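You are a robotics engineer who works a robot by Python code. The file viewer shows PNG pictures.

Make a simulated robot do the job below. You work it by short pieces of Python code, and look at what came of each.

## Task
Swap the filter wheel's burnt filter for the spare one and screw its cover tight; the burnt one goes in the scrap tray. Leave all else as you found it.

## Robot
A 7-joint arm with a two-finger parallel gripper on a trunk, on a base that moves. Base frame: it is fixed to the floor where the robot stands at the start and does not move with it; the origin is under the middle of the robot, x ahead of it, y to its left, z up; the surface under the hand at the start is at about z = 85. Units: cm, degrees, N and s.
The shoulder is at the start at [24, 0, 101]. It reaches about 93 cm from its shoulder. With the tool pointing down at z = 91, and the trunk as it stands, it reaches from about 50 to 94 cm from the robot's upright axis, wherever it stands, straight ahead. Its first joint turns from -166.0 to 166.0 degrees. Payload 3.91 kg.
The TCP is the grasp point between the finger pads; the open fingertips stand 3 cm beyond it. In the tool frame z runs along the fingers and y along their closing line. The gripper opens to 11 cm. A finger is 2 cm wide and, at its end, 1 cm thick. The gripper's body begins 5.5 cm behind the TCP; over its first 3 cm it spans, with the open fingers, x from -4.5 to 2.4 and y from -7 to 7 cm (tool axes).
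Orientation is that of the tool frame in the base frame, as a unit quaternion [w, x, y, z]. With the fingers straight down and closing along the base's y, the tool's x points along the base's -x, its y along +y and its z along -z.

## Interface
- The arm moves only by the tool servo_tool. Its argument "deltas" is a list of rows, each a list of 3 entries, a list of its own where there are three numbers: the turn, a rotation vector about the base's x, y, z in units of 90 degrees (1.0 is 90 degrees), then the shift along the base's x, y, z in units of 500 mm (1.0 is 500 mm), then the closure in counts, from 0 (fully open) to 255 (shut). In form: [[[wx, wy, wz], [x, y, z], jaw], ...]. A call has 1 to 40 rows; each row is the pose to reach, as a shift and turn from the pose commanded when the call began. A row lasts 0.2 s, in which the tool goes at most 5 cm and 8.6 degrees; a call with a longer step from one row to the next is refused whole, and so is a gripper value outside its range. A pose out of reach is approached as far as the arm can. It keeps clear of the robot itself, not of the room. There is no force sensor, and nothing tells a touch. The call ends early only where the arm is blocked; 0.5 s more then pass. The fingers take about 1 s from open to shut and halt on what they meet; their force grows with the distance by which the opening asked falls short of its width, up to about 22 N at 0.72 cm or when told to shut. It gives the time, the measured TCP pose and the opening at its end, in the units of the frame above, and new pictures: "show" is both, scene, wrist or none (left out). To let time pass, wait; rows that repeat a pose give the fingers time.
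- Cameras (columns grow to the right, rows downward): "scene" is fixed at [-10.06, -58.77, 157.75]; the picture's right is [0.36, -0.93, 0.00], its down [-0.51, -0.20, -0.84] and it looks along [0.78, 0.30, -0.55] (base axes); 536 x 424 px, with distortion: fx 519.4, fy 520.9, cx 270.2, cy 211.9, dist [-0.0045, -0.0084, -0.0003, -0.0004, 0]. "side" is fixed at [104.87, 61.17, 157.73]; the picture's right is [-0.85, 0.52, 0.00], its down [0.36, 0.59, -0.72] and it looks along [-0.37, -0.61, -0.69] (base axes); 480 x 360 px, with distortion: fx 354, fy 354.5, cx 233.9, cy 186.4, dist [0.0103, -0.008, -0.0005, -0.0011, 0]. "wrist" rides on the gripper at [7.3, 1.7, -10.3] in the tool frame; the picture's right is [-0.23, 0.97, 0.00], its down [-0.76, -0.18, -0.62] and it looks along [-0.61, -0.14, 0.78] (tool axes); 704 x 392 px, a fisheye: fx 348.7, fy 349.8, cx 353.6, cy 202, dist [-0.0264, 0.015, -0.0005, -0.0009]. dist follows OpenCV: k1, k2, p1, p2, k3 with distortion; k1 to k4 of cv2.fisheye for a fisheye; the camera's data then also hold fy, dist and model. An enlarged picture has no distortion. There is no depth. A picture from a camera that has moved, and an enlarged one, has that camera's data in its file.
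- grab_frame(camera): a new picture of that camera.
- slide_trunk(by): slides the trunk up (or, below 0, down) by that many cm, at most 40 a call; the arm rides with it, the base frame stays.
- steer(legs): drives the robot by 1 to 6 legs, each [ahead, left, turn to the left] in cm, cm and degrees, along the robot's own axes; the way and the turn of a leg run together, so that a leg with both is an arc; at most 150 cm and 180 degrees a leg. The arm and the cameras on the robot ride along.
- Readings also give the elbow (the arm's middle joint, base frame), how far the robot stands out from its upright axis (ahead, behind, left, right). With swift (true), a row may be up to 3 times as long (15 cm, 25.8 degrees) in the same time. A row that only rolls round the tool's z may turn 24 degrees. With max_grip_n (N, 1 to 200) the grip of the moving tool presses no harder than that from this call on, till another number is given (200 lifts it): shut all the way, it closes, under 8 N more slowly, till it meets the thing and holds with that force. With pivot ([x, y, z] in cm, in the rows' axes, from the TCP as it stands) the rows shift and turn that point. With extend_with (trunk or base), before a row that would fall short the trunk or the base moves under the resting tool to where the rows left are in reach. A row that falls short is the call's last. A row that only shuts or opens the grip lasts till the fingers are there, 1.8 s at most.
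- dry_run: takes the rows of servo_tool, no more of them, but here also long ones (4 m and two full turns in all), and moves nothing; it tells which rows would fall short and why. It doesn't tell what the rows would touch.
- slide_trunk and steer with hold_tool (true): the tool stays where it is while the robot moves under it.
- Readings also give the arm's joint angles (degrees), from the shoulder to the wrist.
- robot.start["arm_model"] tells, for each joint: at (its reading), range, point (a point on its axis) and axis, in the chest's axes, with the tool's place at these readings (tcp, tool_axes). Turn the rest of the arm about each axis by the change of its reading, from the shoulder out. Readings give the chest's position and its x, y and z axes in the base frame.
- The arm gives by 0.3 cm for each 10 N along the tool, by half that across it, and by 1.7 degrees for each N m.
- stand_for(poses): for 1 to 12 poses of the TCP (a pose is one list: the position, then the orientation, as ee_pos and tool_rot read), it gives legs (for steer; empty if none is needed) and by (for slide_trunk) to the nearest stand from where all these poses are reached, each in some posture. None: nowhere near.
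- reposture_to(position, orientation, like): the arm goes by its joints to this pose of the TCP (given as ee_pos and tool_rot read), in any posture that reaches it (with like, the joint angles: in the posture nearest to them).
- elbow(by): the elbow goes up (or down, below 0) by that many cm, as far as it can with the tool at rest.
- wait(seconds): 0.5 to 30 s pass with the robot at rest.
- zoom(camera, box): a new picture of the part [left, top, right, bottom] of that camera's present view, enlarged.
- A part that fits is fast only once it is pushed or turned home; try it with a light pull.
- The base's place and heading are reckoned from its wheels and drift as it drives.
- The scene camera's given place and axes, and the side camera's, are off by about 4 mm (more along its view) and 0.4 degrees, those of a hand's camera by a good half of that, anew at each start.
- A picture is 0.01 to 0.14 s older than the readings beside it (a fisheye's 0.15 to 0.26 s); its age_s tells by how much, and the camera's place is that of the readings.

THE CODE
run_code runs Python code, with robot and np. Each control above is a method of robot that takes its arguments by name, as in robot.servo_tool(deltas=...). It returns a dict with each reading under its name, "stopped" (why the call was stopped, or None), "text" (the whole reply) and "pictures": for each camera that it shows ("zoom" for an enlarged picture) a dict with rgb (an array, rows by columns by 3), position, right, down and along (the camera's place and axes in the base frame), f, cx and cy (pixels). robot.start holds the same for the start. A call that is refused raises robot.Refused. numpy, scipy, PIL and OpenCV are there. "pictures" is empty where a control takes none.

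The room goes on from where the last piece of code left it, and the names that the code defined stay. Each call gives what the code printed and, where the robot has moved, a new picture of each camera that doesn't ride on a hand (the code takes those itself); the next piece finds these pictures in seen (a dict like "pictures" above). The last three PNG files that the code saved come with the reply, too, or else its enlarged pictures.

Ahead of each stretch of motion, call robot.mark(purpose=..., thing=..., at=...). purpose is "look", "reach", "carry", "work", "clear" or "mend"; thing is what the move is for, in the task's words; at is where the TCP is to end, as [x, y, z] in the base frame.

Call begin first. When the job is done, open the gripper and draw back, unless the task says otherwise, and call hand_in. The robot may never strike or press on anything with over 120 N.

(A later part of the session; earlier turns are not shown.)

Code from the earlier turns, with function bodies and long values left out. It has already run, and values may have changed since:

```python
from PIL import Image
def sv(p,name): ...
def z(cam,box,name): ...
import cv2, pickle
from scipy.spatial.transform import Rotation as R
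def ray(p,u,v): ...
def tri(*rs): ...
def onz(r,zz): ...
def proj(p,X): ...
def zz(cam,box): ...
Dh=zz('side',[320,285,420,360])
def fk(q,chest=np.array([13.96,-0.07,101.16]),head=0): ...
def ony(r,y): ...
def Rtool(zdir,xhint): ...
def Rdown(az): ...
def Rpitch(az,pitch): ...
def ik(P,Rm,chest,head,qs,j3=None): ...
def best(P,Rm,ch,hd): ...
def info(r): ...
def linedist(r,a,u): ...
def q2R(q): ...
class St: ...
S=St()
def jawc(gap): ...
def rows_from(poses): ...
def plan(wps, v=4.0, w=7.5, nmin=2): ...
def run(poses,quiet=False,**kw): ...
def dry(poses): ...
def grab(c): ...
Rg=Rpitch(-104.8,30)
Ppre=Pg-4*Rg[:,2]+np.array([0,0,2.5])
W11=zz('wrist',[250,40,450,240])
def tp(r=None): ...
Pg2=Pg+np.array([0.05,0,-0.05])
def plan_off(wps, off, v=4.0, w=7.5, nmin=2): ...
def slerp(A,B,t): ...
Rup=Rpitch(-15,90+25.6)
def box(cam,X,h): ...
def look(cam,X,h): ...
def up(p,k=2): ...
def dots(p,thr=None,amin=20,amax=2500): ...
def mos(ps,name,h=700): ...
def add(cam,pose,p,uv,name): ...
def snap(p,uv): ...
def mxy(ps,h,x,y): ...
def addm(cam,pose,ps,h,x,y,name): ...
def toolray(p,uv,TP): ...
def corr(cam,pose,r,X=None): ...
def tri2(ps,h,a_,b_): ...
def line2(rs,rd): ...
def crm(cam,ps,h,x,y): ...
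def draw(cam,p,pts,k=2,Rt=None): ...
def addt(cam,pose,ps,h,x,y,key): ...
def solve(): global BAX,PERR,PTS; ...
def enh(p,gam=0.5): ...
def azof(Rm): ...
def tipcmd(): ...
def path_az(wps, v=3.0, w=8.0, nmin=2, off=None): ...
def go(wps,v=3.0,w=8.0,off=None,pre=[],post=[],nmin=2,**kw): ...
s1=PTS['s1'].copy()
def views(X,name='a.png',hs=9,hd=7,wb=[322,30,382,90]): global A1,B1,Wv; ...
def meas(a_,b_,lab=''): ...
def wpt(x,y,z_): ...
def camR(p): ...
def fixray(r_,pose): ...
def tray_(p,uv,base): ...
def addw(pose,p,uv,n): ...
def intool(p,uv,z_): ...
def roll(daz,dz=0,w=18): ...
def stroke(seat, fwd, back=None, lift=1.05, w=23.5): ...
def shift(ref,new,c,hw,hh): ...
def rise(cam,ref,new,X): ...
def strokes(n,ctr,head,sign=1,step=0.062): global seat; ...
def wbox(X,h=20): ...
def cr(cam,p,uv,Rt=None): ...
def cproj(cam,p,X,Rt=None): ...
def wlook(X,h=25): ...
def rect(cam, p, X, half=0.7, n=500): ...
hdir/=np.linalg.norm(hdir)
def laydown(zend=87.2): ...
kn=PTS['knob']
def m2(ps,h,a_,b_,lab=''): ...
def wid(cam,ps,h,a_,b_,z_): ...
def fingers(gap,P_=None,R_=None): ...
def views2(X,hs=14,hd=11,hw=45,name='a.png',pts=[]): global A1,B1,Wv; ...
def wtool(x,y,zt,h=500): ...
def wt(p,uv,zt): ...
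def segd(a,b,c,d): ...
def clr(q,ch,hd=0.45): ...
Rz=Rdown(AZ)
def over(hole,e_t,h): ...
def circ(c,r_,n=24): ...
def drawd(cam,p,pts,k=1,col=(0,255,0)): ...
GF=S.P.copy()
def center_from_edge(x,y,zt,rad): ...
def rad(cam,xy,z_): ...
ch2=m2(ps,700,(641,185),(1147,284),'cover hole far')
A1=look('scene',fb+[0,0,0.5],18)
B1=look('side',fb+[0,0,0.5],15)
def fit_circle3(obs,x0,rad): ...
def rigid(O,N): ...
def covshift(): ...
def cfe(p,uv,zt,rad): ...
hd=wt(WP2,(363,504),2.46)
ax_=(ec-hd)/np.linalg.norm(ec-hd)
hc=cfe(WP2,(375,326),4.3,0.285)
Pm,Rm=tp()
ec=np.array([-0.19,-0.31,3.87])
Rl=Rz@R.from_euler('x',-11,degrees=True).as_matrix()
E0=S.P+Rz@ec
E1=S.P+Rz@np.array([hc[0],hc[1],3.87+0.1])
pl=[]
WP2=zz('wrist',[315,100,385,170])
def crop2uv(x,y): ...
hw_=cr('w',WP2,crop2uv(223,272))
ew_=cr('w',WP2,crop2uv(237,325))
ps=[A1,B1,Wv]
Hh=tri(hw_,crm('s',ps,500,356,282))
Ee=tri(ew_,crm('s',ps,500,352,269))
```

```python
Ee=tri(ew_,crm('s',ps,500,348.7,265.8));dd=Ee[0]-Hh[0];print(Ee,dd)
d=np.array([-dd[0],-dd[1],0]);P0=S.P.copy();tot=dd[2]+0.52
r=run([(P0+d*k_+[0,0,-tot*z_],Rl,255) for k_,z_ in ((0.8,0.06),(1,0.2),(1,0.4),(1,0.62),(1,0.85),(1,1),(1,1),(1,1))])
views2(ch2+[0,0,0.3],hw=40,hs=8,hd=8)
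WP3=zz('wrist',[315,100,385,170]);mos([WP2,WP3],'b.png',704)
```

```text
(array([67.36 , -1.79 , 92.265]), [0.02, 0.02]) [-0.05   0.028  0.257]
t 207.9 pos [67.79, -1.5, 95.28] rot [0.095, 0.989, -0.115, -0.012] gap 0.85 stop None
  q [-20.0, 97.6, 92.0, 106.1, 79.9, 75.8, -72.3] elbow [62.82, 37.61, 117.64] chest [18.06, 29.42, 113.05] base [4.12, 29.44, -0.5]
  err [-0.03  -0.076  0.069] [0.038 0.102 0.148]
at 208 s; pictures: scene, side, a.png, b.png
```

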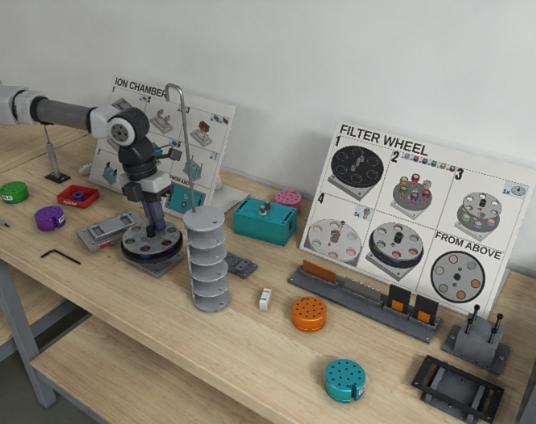

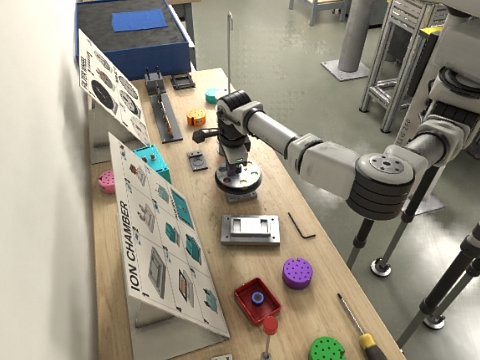

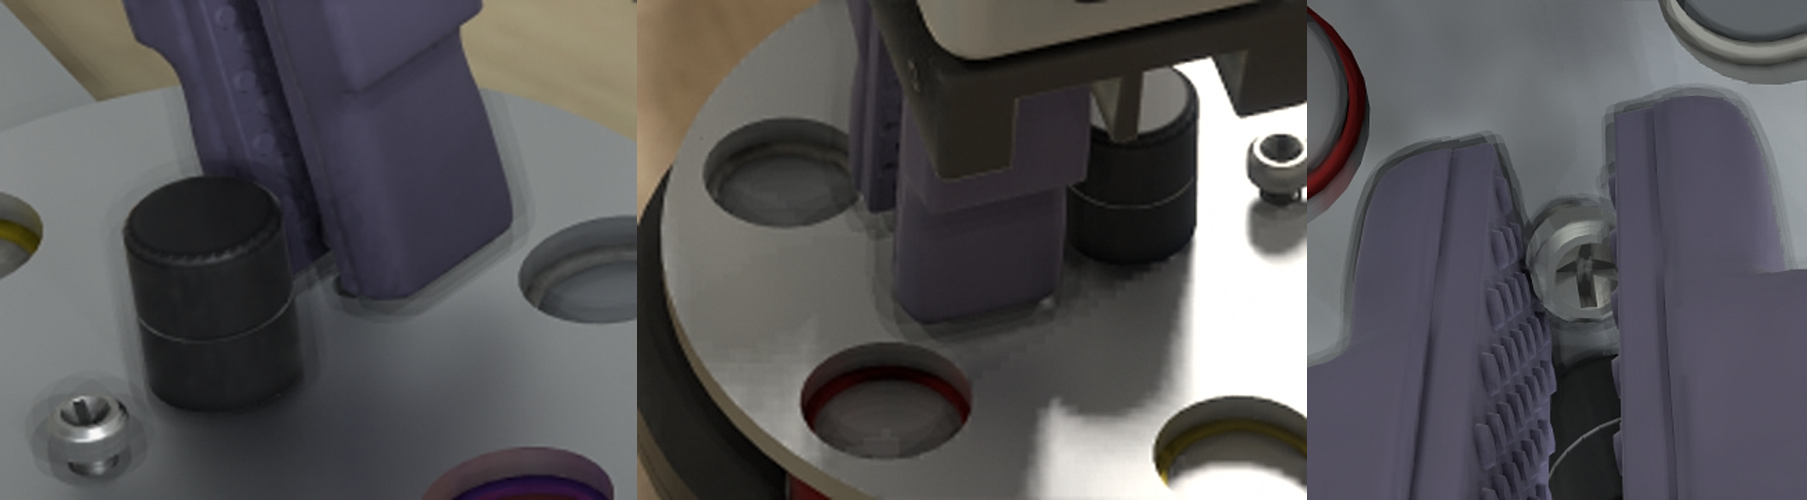

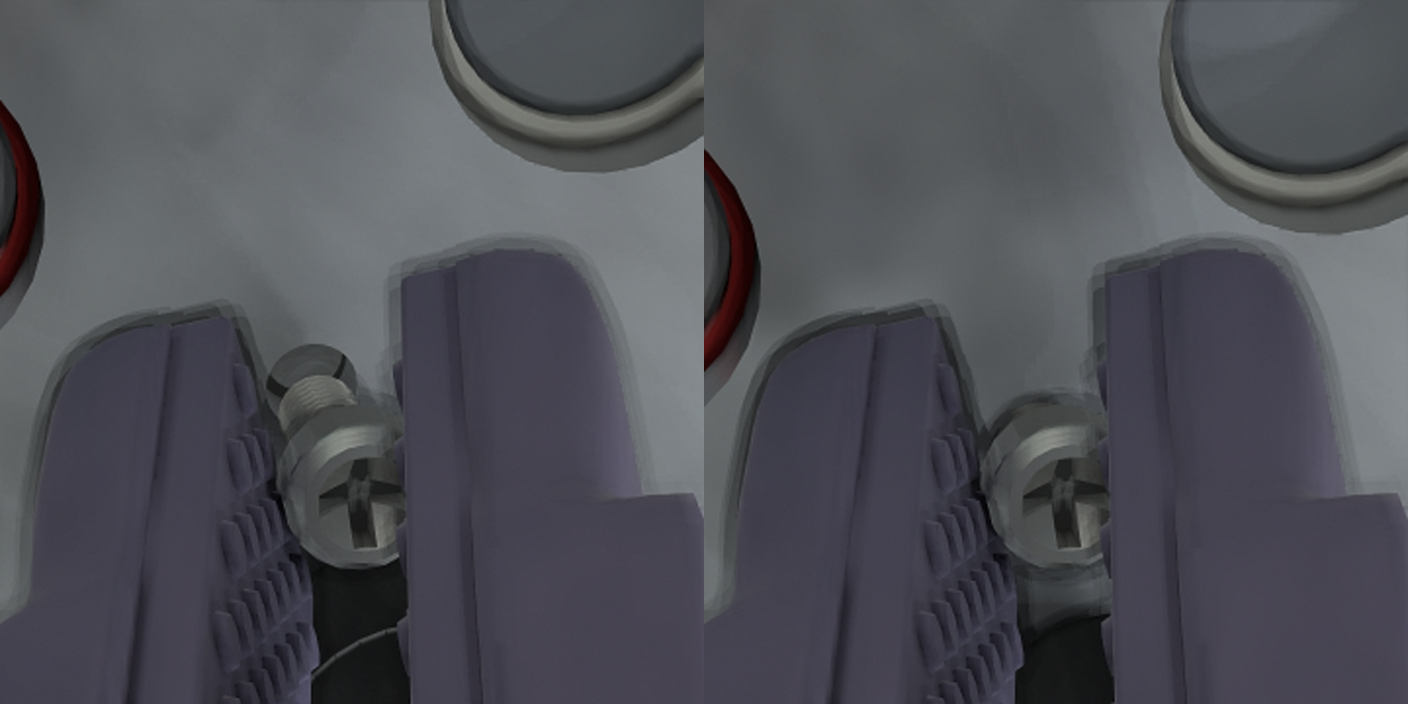

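```python
P0=S.P.copy()
robot.mark(purpose='clear',thing='second screw',at=list(map(float,P0+[0,0.5,3])))
r=run([(P0,Rl,jawc(1.8))])
Dn=zz('side',[320,285,420,360]);mos([Dh,Dn],'b.png',360)
robot.mark(purpose='reach',thing='screwdriver',at=list(map(float,Pg2)))
pl=plan([(P0+[0.05,0.2,1.2],Rl,jawc(1.8)),(P0+[0.1,0.8,3.6],slerp(Rl,Rpitch(-20,80),0.4),jawc(2.2)),([67.5,14,101],Rpitch(-38,72),jawc(4)),([68,44,99],Rpitch(-85,45),jawc(6)),(Ppre+[0.15,0,0],Rg,jawc(6))],w=8)
r=run(pl+[pl[-1]]*2)
W12=zz('wrist',[250,40,450,240]);mos([W11,W12],'a.png',704)
AW2=look('scene',kn-[0,0,1.3],12);BW2=look('side',kn-[0,0,1.3],10);mos([AW2,BW2],'c.png',700)
```

```text
t 208.7 pos [67.74, -1.53, 95.23] rot [0.094, 0.989, -0.116, -0.012] gap 1.8 stop None
  q [-20.0, 97.5, 92.0, 106.2, 79.9, 75.7, -72.4] elbow [62.82, 37.61, 117.64] chest [18.05, 29.42, 113.05] base [4.12, 29.44, -0.5]
  err [-0.08  -0.106  0.019] [0.15  0.078 0.033]
t 213.2 pos [69.26, 60.31, 92.01] rot [-0.396, -0.528, 0.686, -0.307] gap 6.0 stop None
  q [-74.5, 81.2, 93.3, 54.4, 43.1, 114.1, 115.6] elbow [41.05, 62.54, 107.25] chest [18.15, 29.4, 112.99] base [4.12, 29.44, -0.5]
  err [-0.129  0.213  0.198] [-0.166 -0.136  0.07 ]
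at 213 s; pictures: scene, side, b.png, a.png, c.png
```

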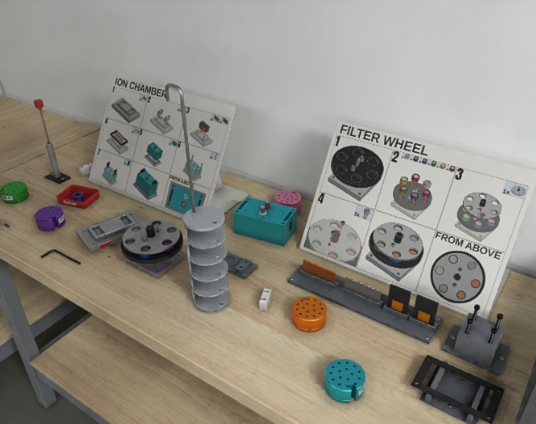

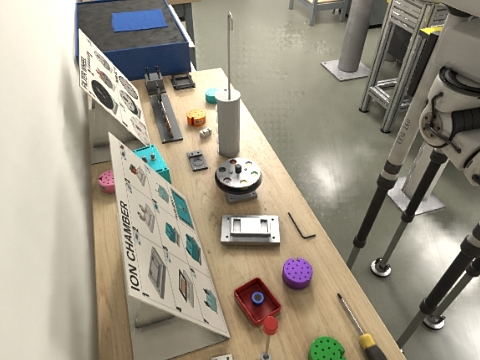

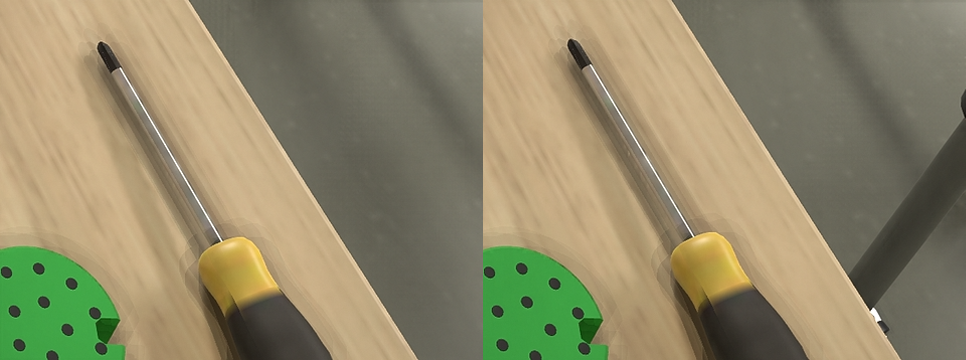

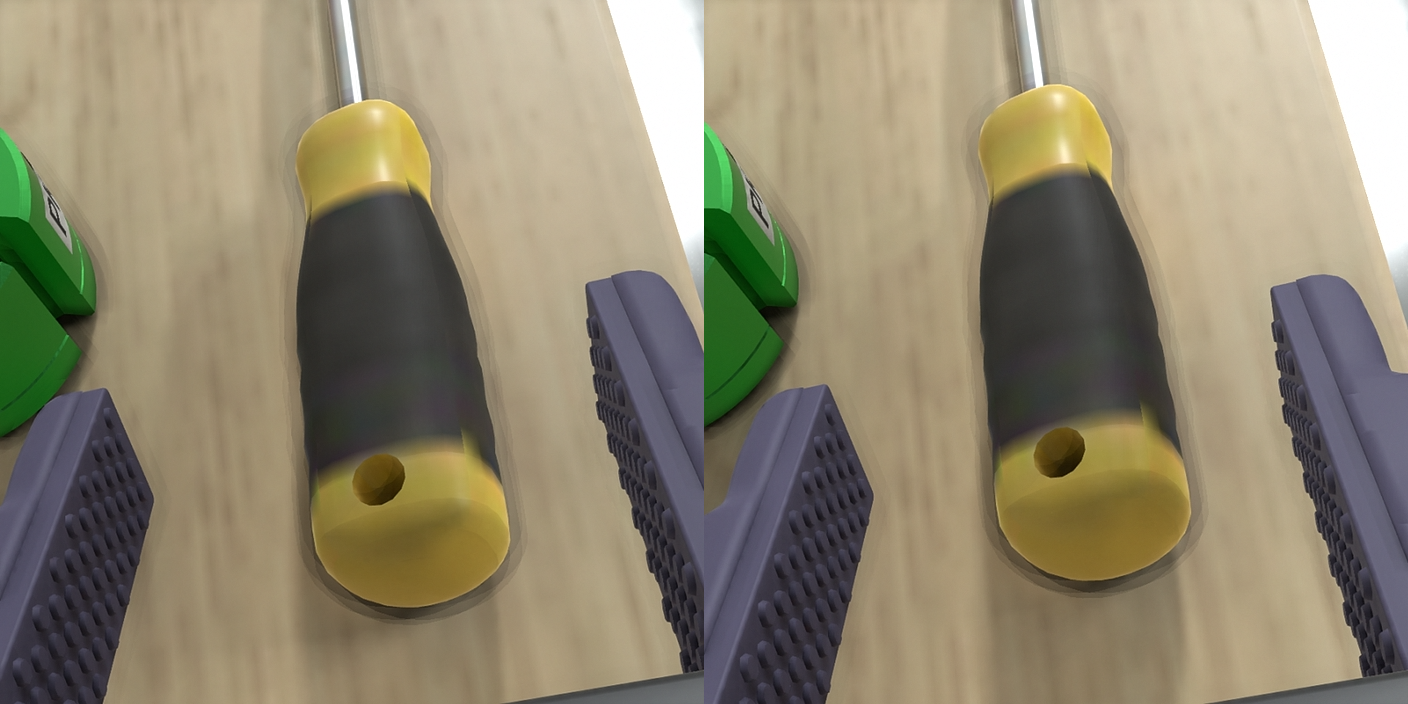

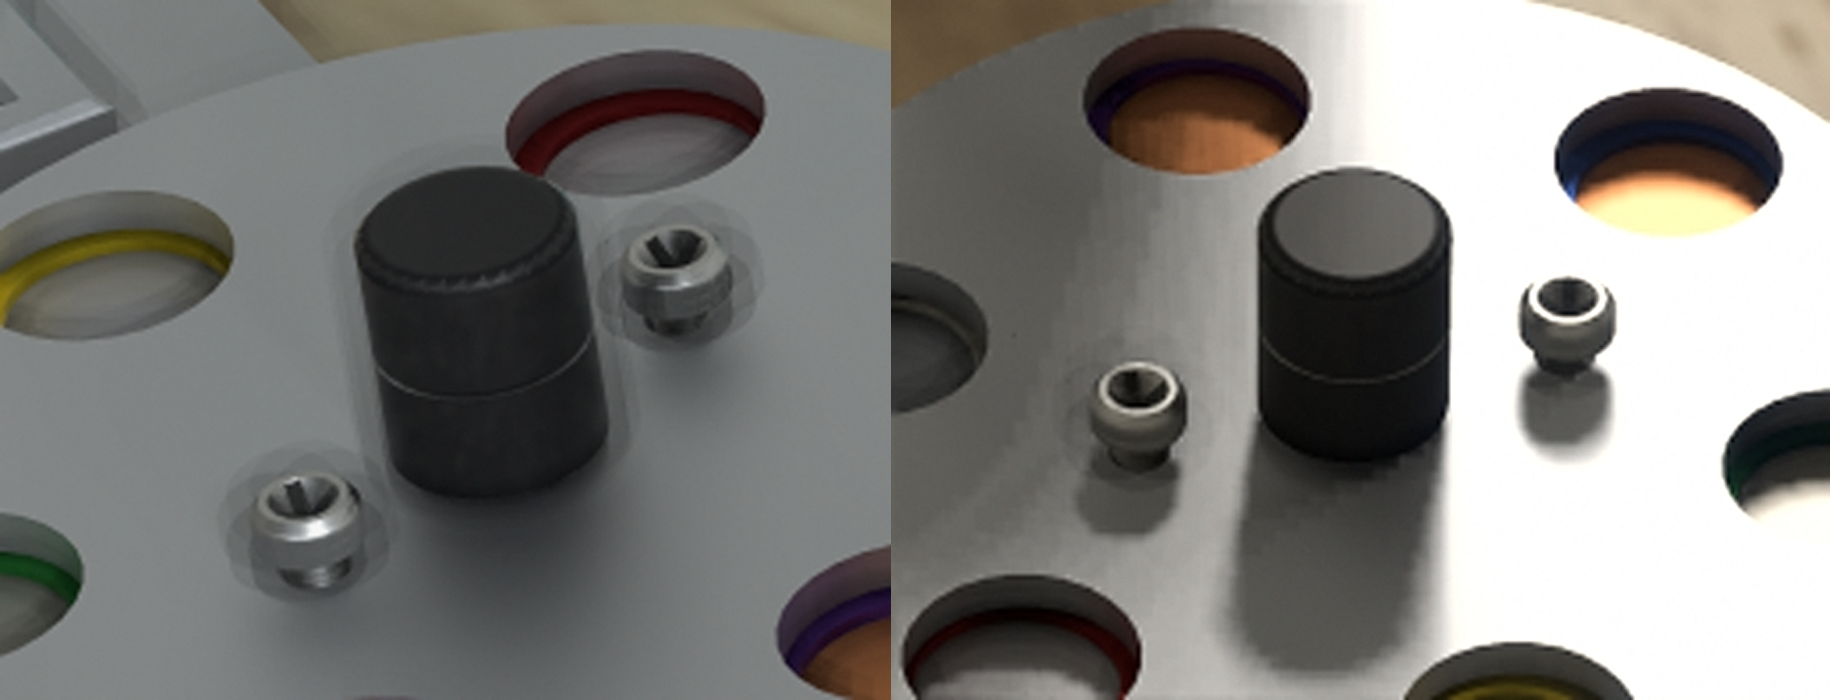

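```python
nrm=np.array([hdir[1],-hdir[0],0]);sh=0.36*nrm-0.4*hdir
Pg3=Pg2+sh+[0,0,0.0]
pl=plan([(Pg3-1.2*Rg[:,2]+np.array([0,0,0.3]),Rg,jawc(5.5)),(Pg3,Rg,jawc(5))],v=2.0)+[(Pg3,Rg,255)]
r=run(pl,max_grip_n=200)
sv(zz('wrist',[250,20,450,260]),'b.png')
tip_t=np.array([7.3,0.1,16.8])
if 3.1<r['finger_gap']<3.5:
    robot.mark(purpose='carry',thing='screwdriver',at=[57,5,105.5])
    t0=tipcmd();print(t0)
    r=run(plan_off([(t0+[0,0,3.5],slerp(Rg,Rup,0.04),255),([60,24,92],slerp(Rg,Rup,0.55),255),([56.3,4.8,87.2],Rup,255)],tip_t))
    Pm,Rm=tp()
    A1=look('scene',Pm+Rm@tip_t+[0,0,1],12);B1=look('side',Pm+Rm@tip_t+[0,0,1],10);A2=look('scene',Pm+[0,0,-4],28);B2=look('side',Pm+[0,0,-4],22)
    mos([A1,B1],'a.png',500);mos([A2,B2],'c.png',600)
```

```text
t 215.8 pos [68.7, 56.17, 87.38] rot [-0.396, -0.528, 0.686, -0.305] gap 3.36 stop None
  q [-77.4, 76.9, 95.0, 63.4, 45.6, 107.3, 113.2] elbow [39.58, 62.71, 104.58] chest [18.14, 29.4, 112.99] base [4.12, 29.44, -0.5]
  err [ 0.05  -0.099  0.118] [-0.009 -0.015 -0.021]
[63.905 38.699 85.184]
t 220.0 pos [57.05, 4.63, 105.35] rot [-0.03, 0.966, -0.127, -0.222] gap 3.37 stop None
  q [-21.4, 110.3, 87.8, 108.8, 45.6, 93.5, -72.2] elbow [60.69, 37.9, 125.29] chest [18.03, 29.34, 112.92] base [4.12, 29.44, -0.5]
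  err [ 0.071 -0.092 -0.155] [0.164 0.264 0.   ]
at 220 s; pictures: scene, side, b.png, a.png, c.png
```

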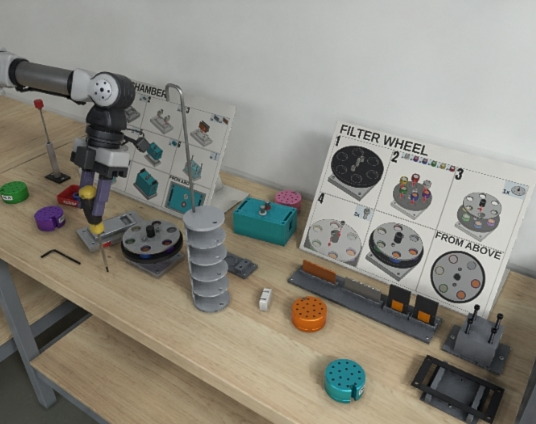

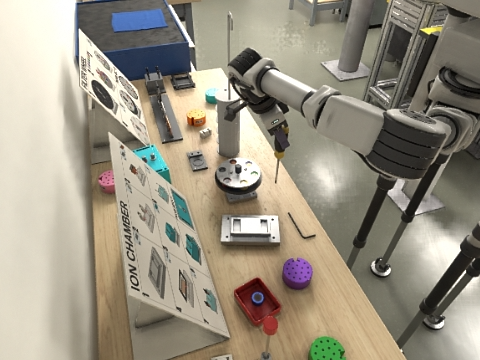

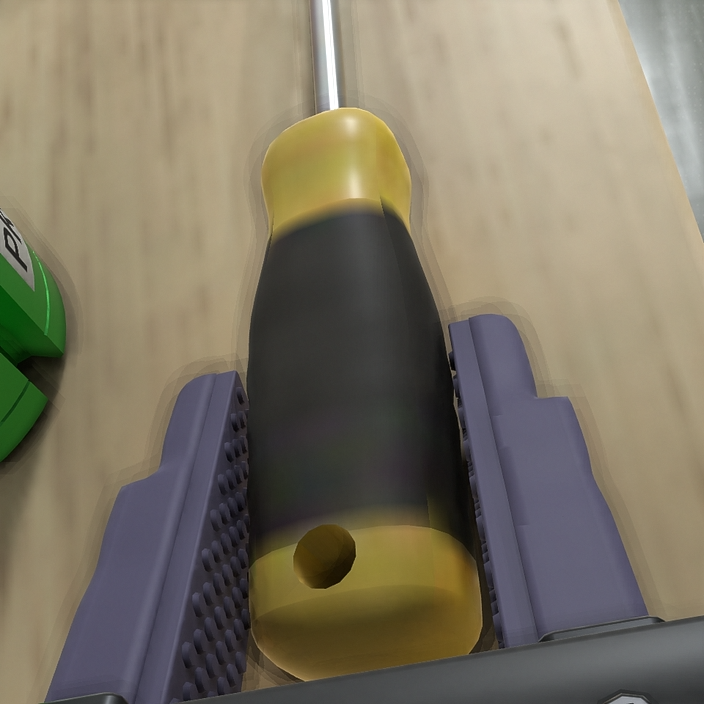

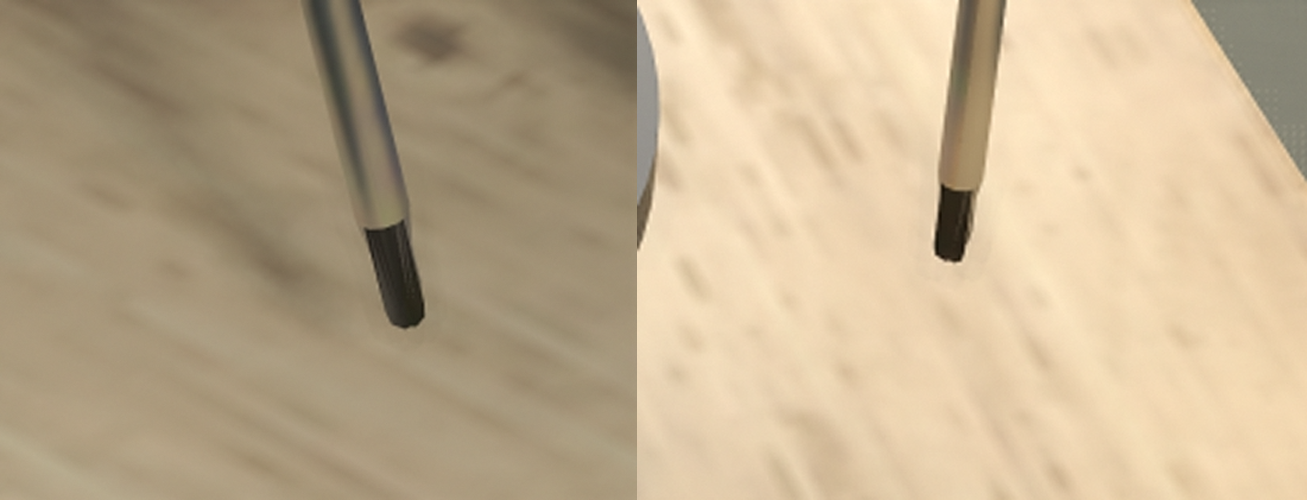

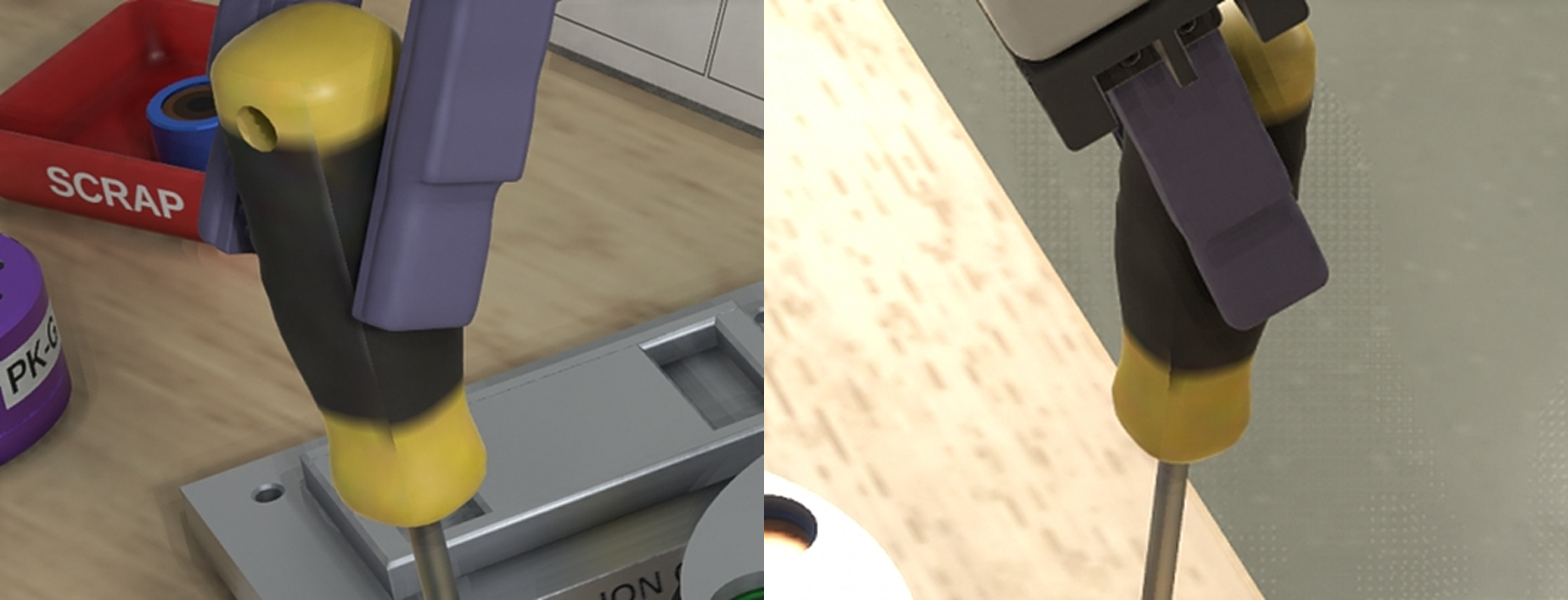

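```python
tw=meas((408,325),(948,260),'tip');tt=Rm.T@(tw-Pm);print(tt)
tip_t=np.array([tt[0],0.1,tt[2]]);C_t=np.array([-0.3,0,1.5])
tc=S.P+S.R@tip_t;Cw=S.P+S.R@C_t;drop=tw[2]-84.82+0.12;print(tc,Cw,drop)
robot.mark(purpose='work',thing='screwdriver',at=[56.5,4.6,102.2])
C1=Cw+[0,0,-drop];L=np.linalg.norm(tip_t-C_t)
C2=np.array([tc[0],tc[1],tc[2]-drop+L-1.2])
pl=plan_off([(C1,S.R,255)],C_t,v=1.2)
for t in np.linspace(0,1,11)[1:]:
    Rm_=slerp(Rup,Rdown(-15),t);pl.append((C1+(C2-C1)*t-Rm_@C_t,Rm_,255))
r=run(pl+[pl[-1]],max_grip_n=5);S.az=-15
Pm,Rm=tp()
A1=look('scene',[56.4,4.5,85.6],9);B1=look('side',[56.4,4.5,85.6],7);Wv=zz('wrist',[322,30,382,90]);mos([A1,B1,Wv],'a.png',500)
A2=look('scene',Pm+[0,0,-3],30);B2=look('side',Pm+[0,0,-3],24);mos([A2,B2],'b.png',600)
```

```text
tip [56.257  4.272 87.296] [0.02, 0.02]
[ 7.279  0.579 16.534]
[56.393  4.775 87.449] [ 56.091   4.959 104.282] 2.5961116252539354
t 223.3 pos [56.52, 4.64, 102.65] rot [0.003, 0.991, -0.131, -0.003] gap 3.44 stop None
  q [-25.7, 108.6, 82.8, 125.8, 70.4, 84.5, -85.7] elbow [60.29, 40.67, 125.18] chest [17.93, 29.43, 113.16] base [4.12, 29.44, -0.5]
  err [-0.163 -0.057  0.661] [-0.296  0.386 -0.061]
at 223 s; pictures: scene, side, a.png, b.png
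```

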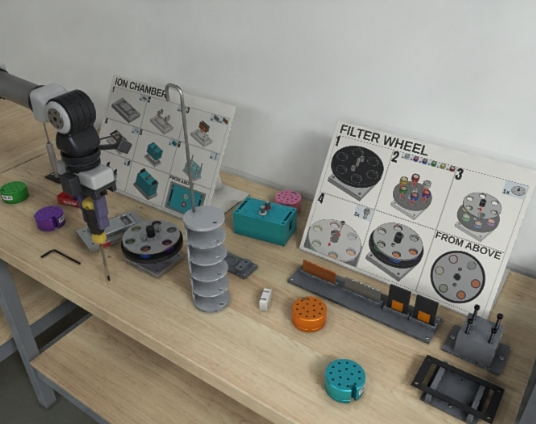

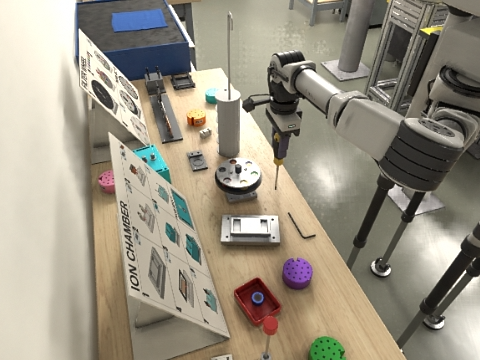

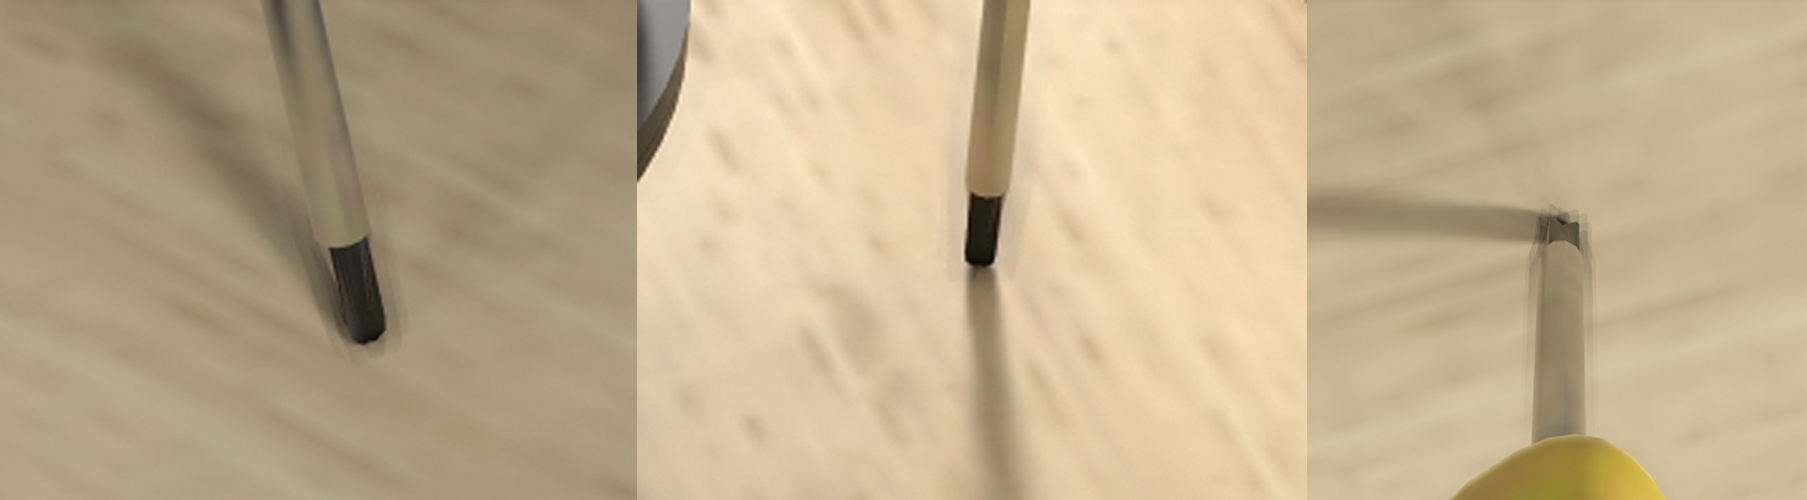

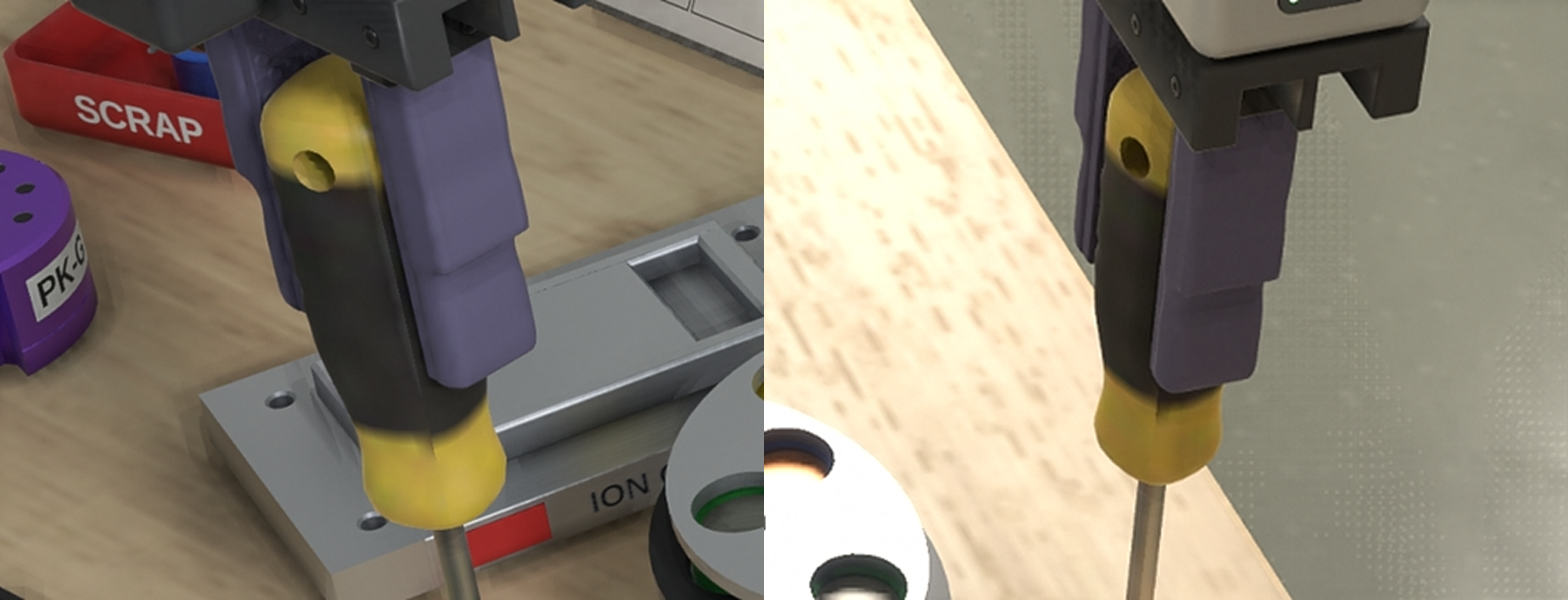

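```python
tw=meas((368,341),(980,264),'tip');tt=Rm.T@(tw-Pm);print(tt)
n1=m2([AW2,BW2],700,(305,497),(1567,297),'near head');n2=m2([AW2,BW2],700,(674,248),(1139,385),'far head')
tip_t=np.array([0.0,0.08,17.75])
robot.mark(purpose='reach',thing='near cover screw (with the screwdriver)',at=[63.45,-0.8,111.2])
t0=tipcmd()
r=go([([t0[0]+0.3,t0[1]-0.2,93.8],5,255),([61.5,0.6,95.2],30,255),([n1[0]+0.05,n1[1]+0.05,93.6],40,255)],w=8,pre=[255,255],post=[255,255],max_grip_n=200)
Pm,Rm=tp();views(s1+[0,0,0.9])
Wa=wlook(n1);Wb=wlook(n2);mos([rect('w',Wa,n1),rect('w',Wb,n2)],'b.png',500)
```

```text
tip [56.166  4.416 84.876] [0.01, 0.01]
[-0.191  0.189 17.776]
near head [63.427 -0.83  92.616] [0.0, 0.0]
far head [67.483 -1.823 92.651] [0.0, 0.0]
t 226.0 pos [63.61, -0.68, 111.51] rot [-0.002, 0.94, 0.342, -0.001] gap 3.35 stop None
  q [-16.4, 112.7, 78.9, 103.2, 65.2, 95.1, -130.6] elbow [61.02, 34.85, 127.36] chest [18.07, 29.42, 112.88] base [4.12, 29.44, -0.5]
  err [0.185 0.039 0.16 ] [ 0.176  0.186 -0.014]
at 226 s; pictures: scene, side, a.png, b.png
```

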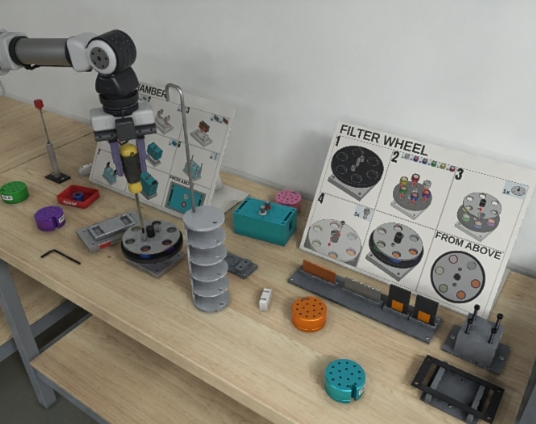

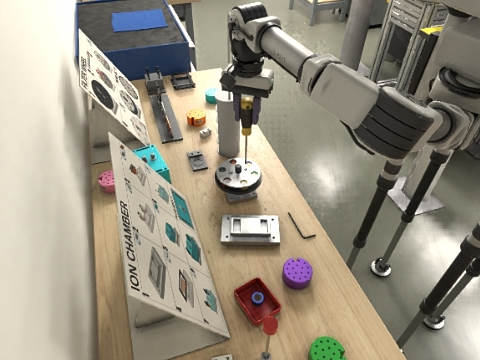

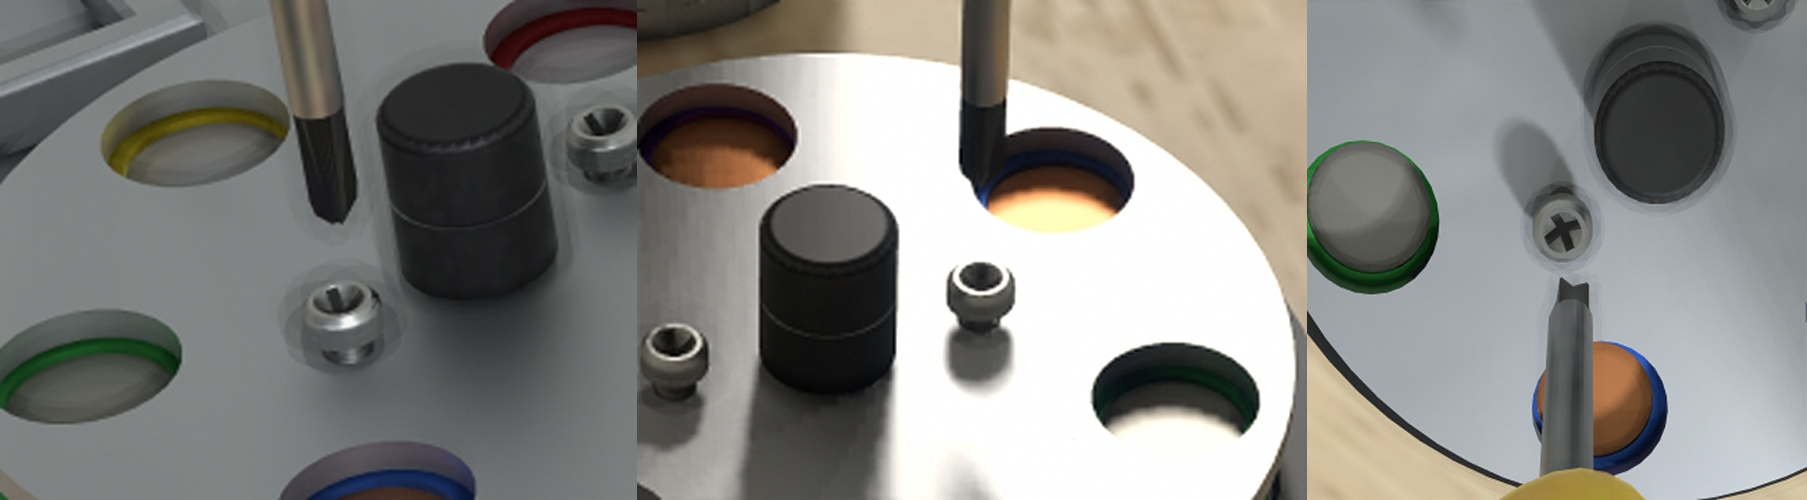

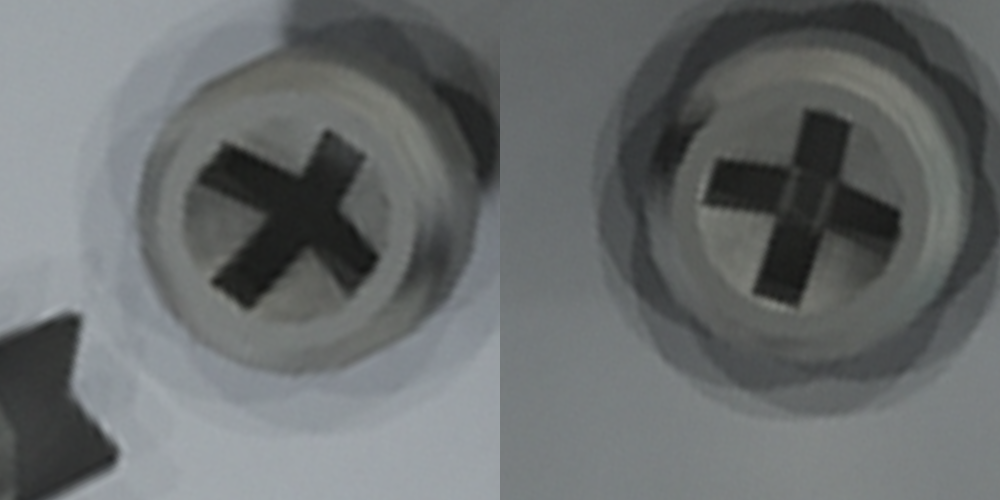

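```python
tw=meas((337,222),(980,186),'tip');sw=meas((341,298),(980,276),'screw');print('tool (fixed cams)',Rm.T@(tw-Pm),'d',sw-tw)
print('wrist shaft end',wtool(1573,299,16.25),'blade',wtool(1561,277,17.35),'   earlier grasp: shaft end [0.156 0.145], blade [0.2 0.003] for tip (-0.08,0.06)')
print('handle front',wtool(1580,468,7.85))
```

```text
tip [63.26  -1.114 93.878] [0.02, 0.02]
screw [63.432 -0.833 92.624] [0.0, 0.0]
tool (fixed cams) [-0.538  0.186 17.632] d [ 0.172  0.282 -1.254]
wrist shaft end [-0.295  0.188 16.25 ] blade [-0.279  0.021 17.35 ]    earlier grasp: shaft end [0.156 0.145], blade [0.2 0.003] for tip (-0.08,0.06)
handle front [0.535 0.404 7.85 ]
at 226 s; pictures: none, as the robot has not moved
```

```python
tip_t=np.array([-0.54,0.13,17.65])
t0=tipcmd();OFF=t0-tw;print('cmd minus seen',OFF)
tgt=sw+OFF
r=go([([tgt[0],tgt[1],tgt[2]+0.55],38,255),([tgt[0],tgt[1],tgt[2]-0.3],38,255)],v=0.4,post=[255])
Pm,Rm=tp();views(s1+[0,0,0.9])
```

```text
cmd minus seen [-0.165 -0.051 -0.178]
t 227.5 pos [63.61, -0.36, 109.99] rot [-0.002, 0.945, 0.327, 0.002] gap 3.35 stop None
  q [-16.8, 111.6, 80.0, 104.5, 66.6, 94.0, -129.1] elbow [60.89, 35.22, 126.97] chest [18.06, 29.43, 112.89] base [4.12, 29.44, -0.5]
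  err [-0.003  0.089  0.194] [ 0.291 -0.142  0.174]
at 228 s; pictures: scene, side, a.png
```

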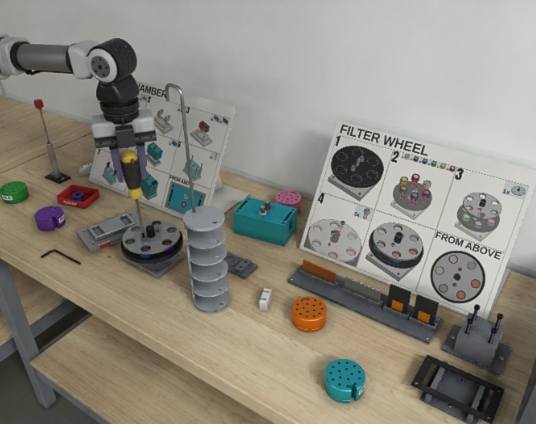

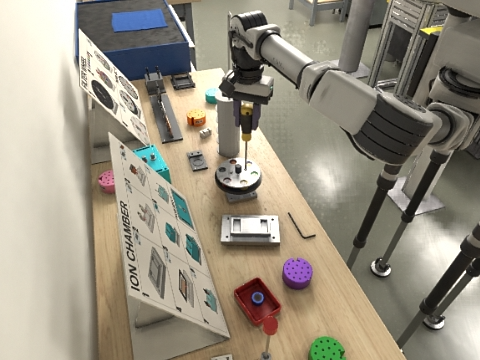

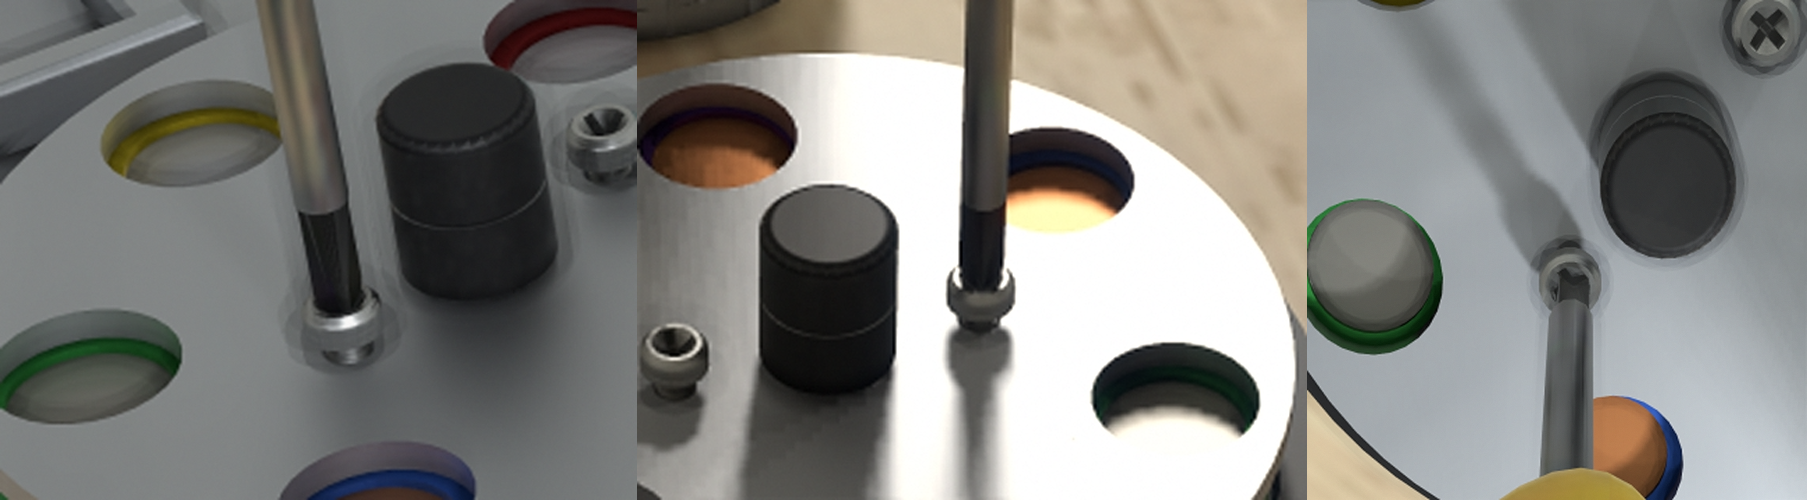

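```python
FAST={'w':23.0}
def rl_t(T_,a,d,w):
    n=int(np.ceil(abs(d)/w))+1
    sp=np.minimum(np.minimum(np.arange(1,n+1),np.arange(n,0,-1))/2,1.0);s=np.cumsum(sp)/sp.sum()
    return [(T_-Rdown(a+d*t)@tip_t,Rdown(a+d*t),255) for t in s]
def at(T_,a): return (T_-Rdown(a)@tip_t,Rdown(a),255)
def stroke_t(seat,fwd,back=None,lift=1.1,seated=False):
    pl=[];T0,a=tipcmd(),S.az;top=seat+[0,0,lift];w=FAST['w']
    if back is not None:
        pl+=[at(T0+[0,0,0.6],a),at(top,a)]+rl_t(top,a,back,w);a+=back
    if not seated: pl+=[at(seat+[0,0,0.6],a)]
    pl+=[at(seat+[0,0,0.17],a),at(seat,a)]+rl_t(seat,a,fwd,w);a+=fwd
    r=run(pl,quiet=True);S.az=a
    print('t',r['time_s'],'z',r['ee_pos'],'err',np.array(r['ee_pos'])-S.P,'j7',r['joint angles'][6],'rot',np.degrees(R.from_matrix(q2R(r['tool_rot'])@S.R.T).as_rotvec()),r['stopped'])
    return r
seat=tipcmd()+np.array([0.08,-0.05,-0.28]);print(seat)
robot.mark(purpose='work',thing='near cover screw',at=[63.45,-0.83,109.6])
A0,B0=A1,B1
try:
    r=stroke_t(seat,-262,seated=True)
except robot.Refused as e: print('refused',e)
views(s1+[0,0,0.9])
```

```text
[63.347 -0.934 91.866]
refused row 4 steps farther than a row can; nothing moved
at 228 s; pictures: scene, side, a.png
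```

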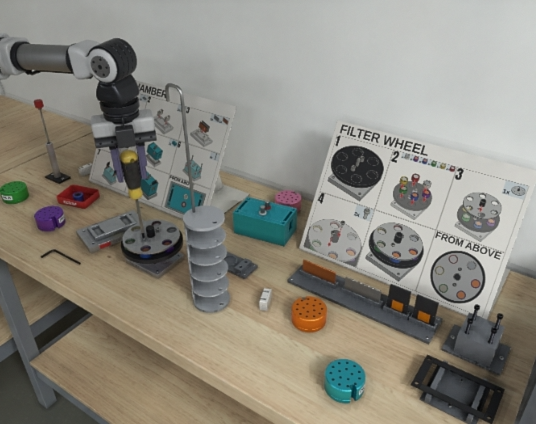

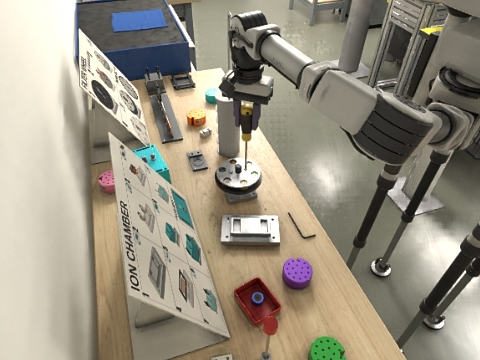

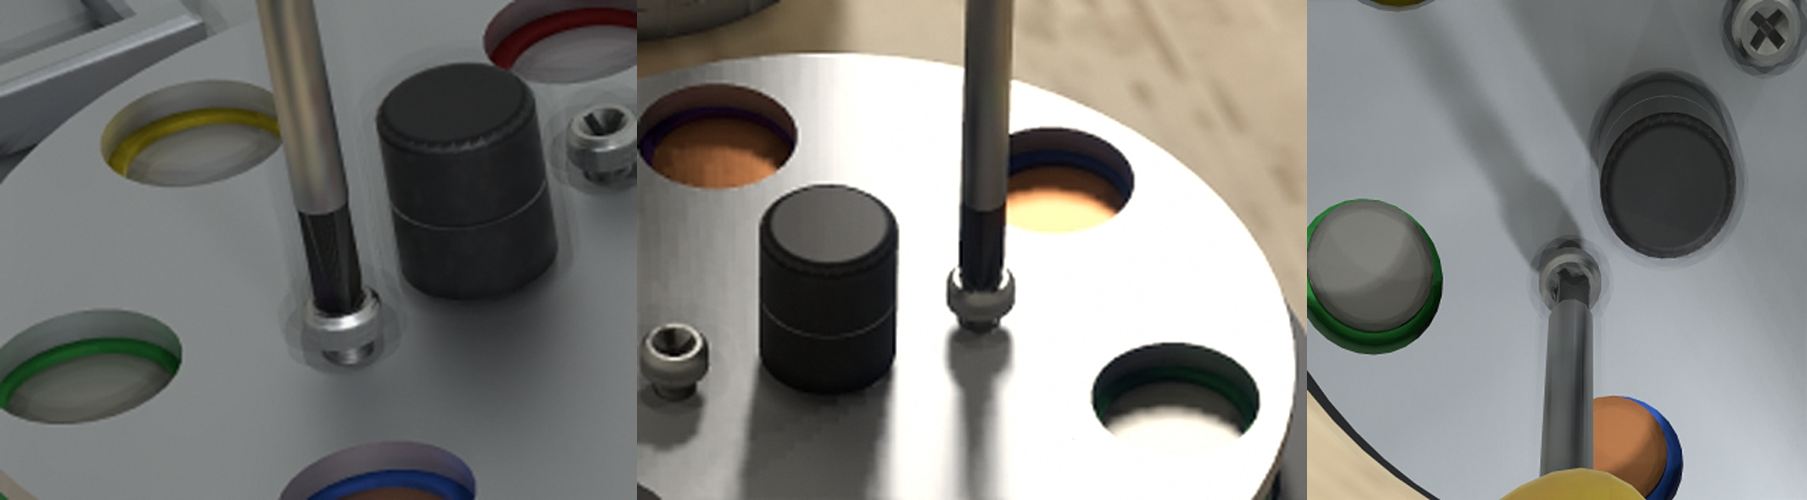

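```python
def run_piv(poses):
    T0=tipcmd();piv=S.R@tip_t
    rows=rows_from(poses)
    for row,(P,R_,j) in zip(rows,poses): row[1]=[float(x) for x in np.round((P+R_@tip_t-T0)/50,7)]
    r=robot.servo_tool(deltas=rows,pivot=[float(x) for x in piv]);S.last=r
    S.P,S.R,S.jaw=np.array(poses[-1][0],float),poses[-1][1],poses[-1][2]
    if r['stopped']: print('STOPPED',r['text']);S.P=np.array(r['ee_pos'],float);S.R=q2R(r['tool_rot'])
    return r
def stroke_t(seat,fwd,back=None,lift=1.1,seated=False):
    pl=[];T0,a=tipcmd(),S.az;top=seat+[0,0,lift];w=FAST['w']
    if back is not None:
        pl+=[at(T0+[0,0,0.6],a),at(top,a)]+rl_t(top,a,back,w);a+=back
    if not seated: pl+=[at(seat+[0,0,0.6],a)]
    pl+=[at(seat+[0,0,0.17],a),at(seat,a)]+rl_t(seat,a,fwd,w);a+=fwd
    r=run_piv(pl);S.az=a
    print('t',r['time_s'],'z',r['ee_pos'],'err',np.array(r['ee_pos'])-S.P,'j7',r['joint angles'][6],'rot',np.degrees(R.from_matrix(q2R(r['tool_rot'])@S.R.T).as_rotvec()),r['stopped'])
    return r
try:
    r=stroke_t(seat,-262,seated=True)
except robot.Refused as e: print('refused',e)
views(s1+[0,0,0.9])
```

```text
refused row 4 steps farther than a row can; nothing moved
at 228 s; pictures: scene, side, a.png
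```

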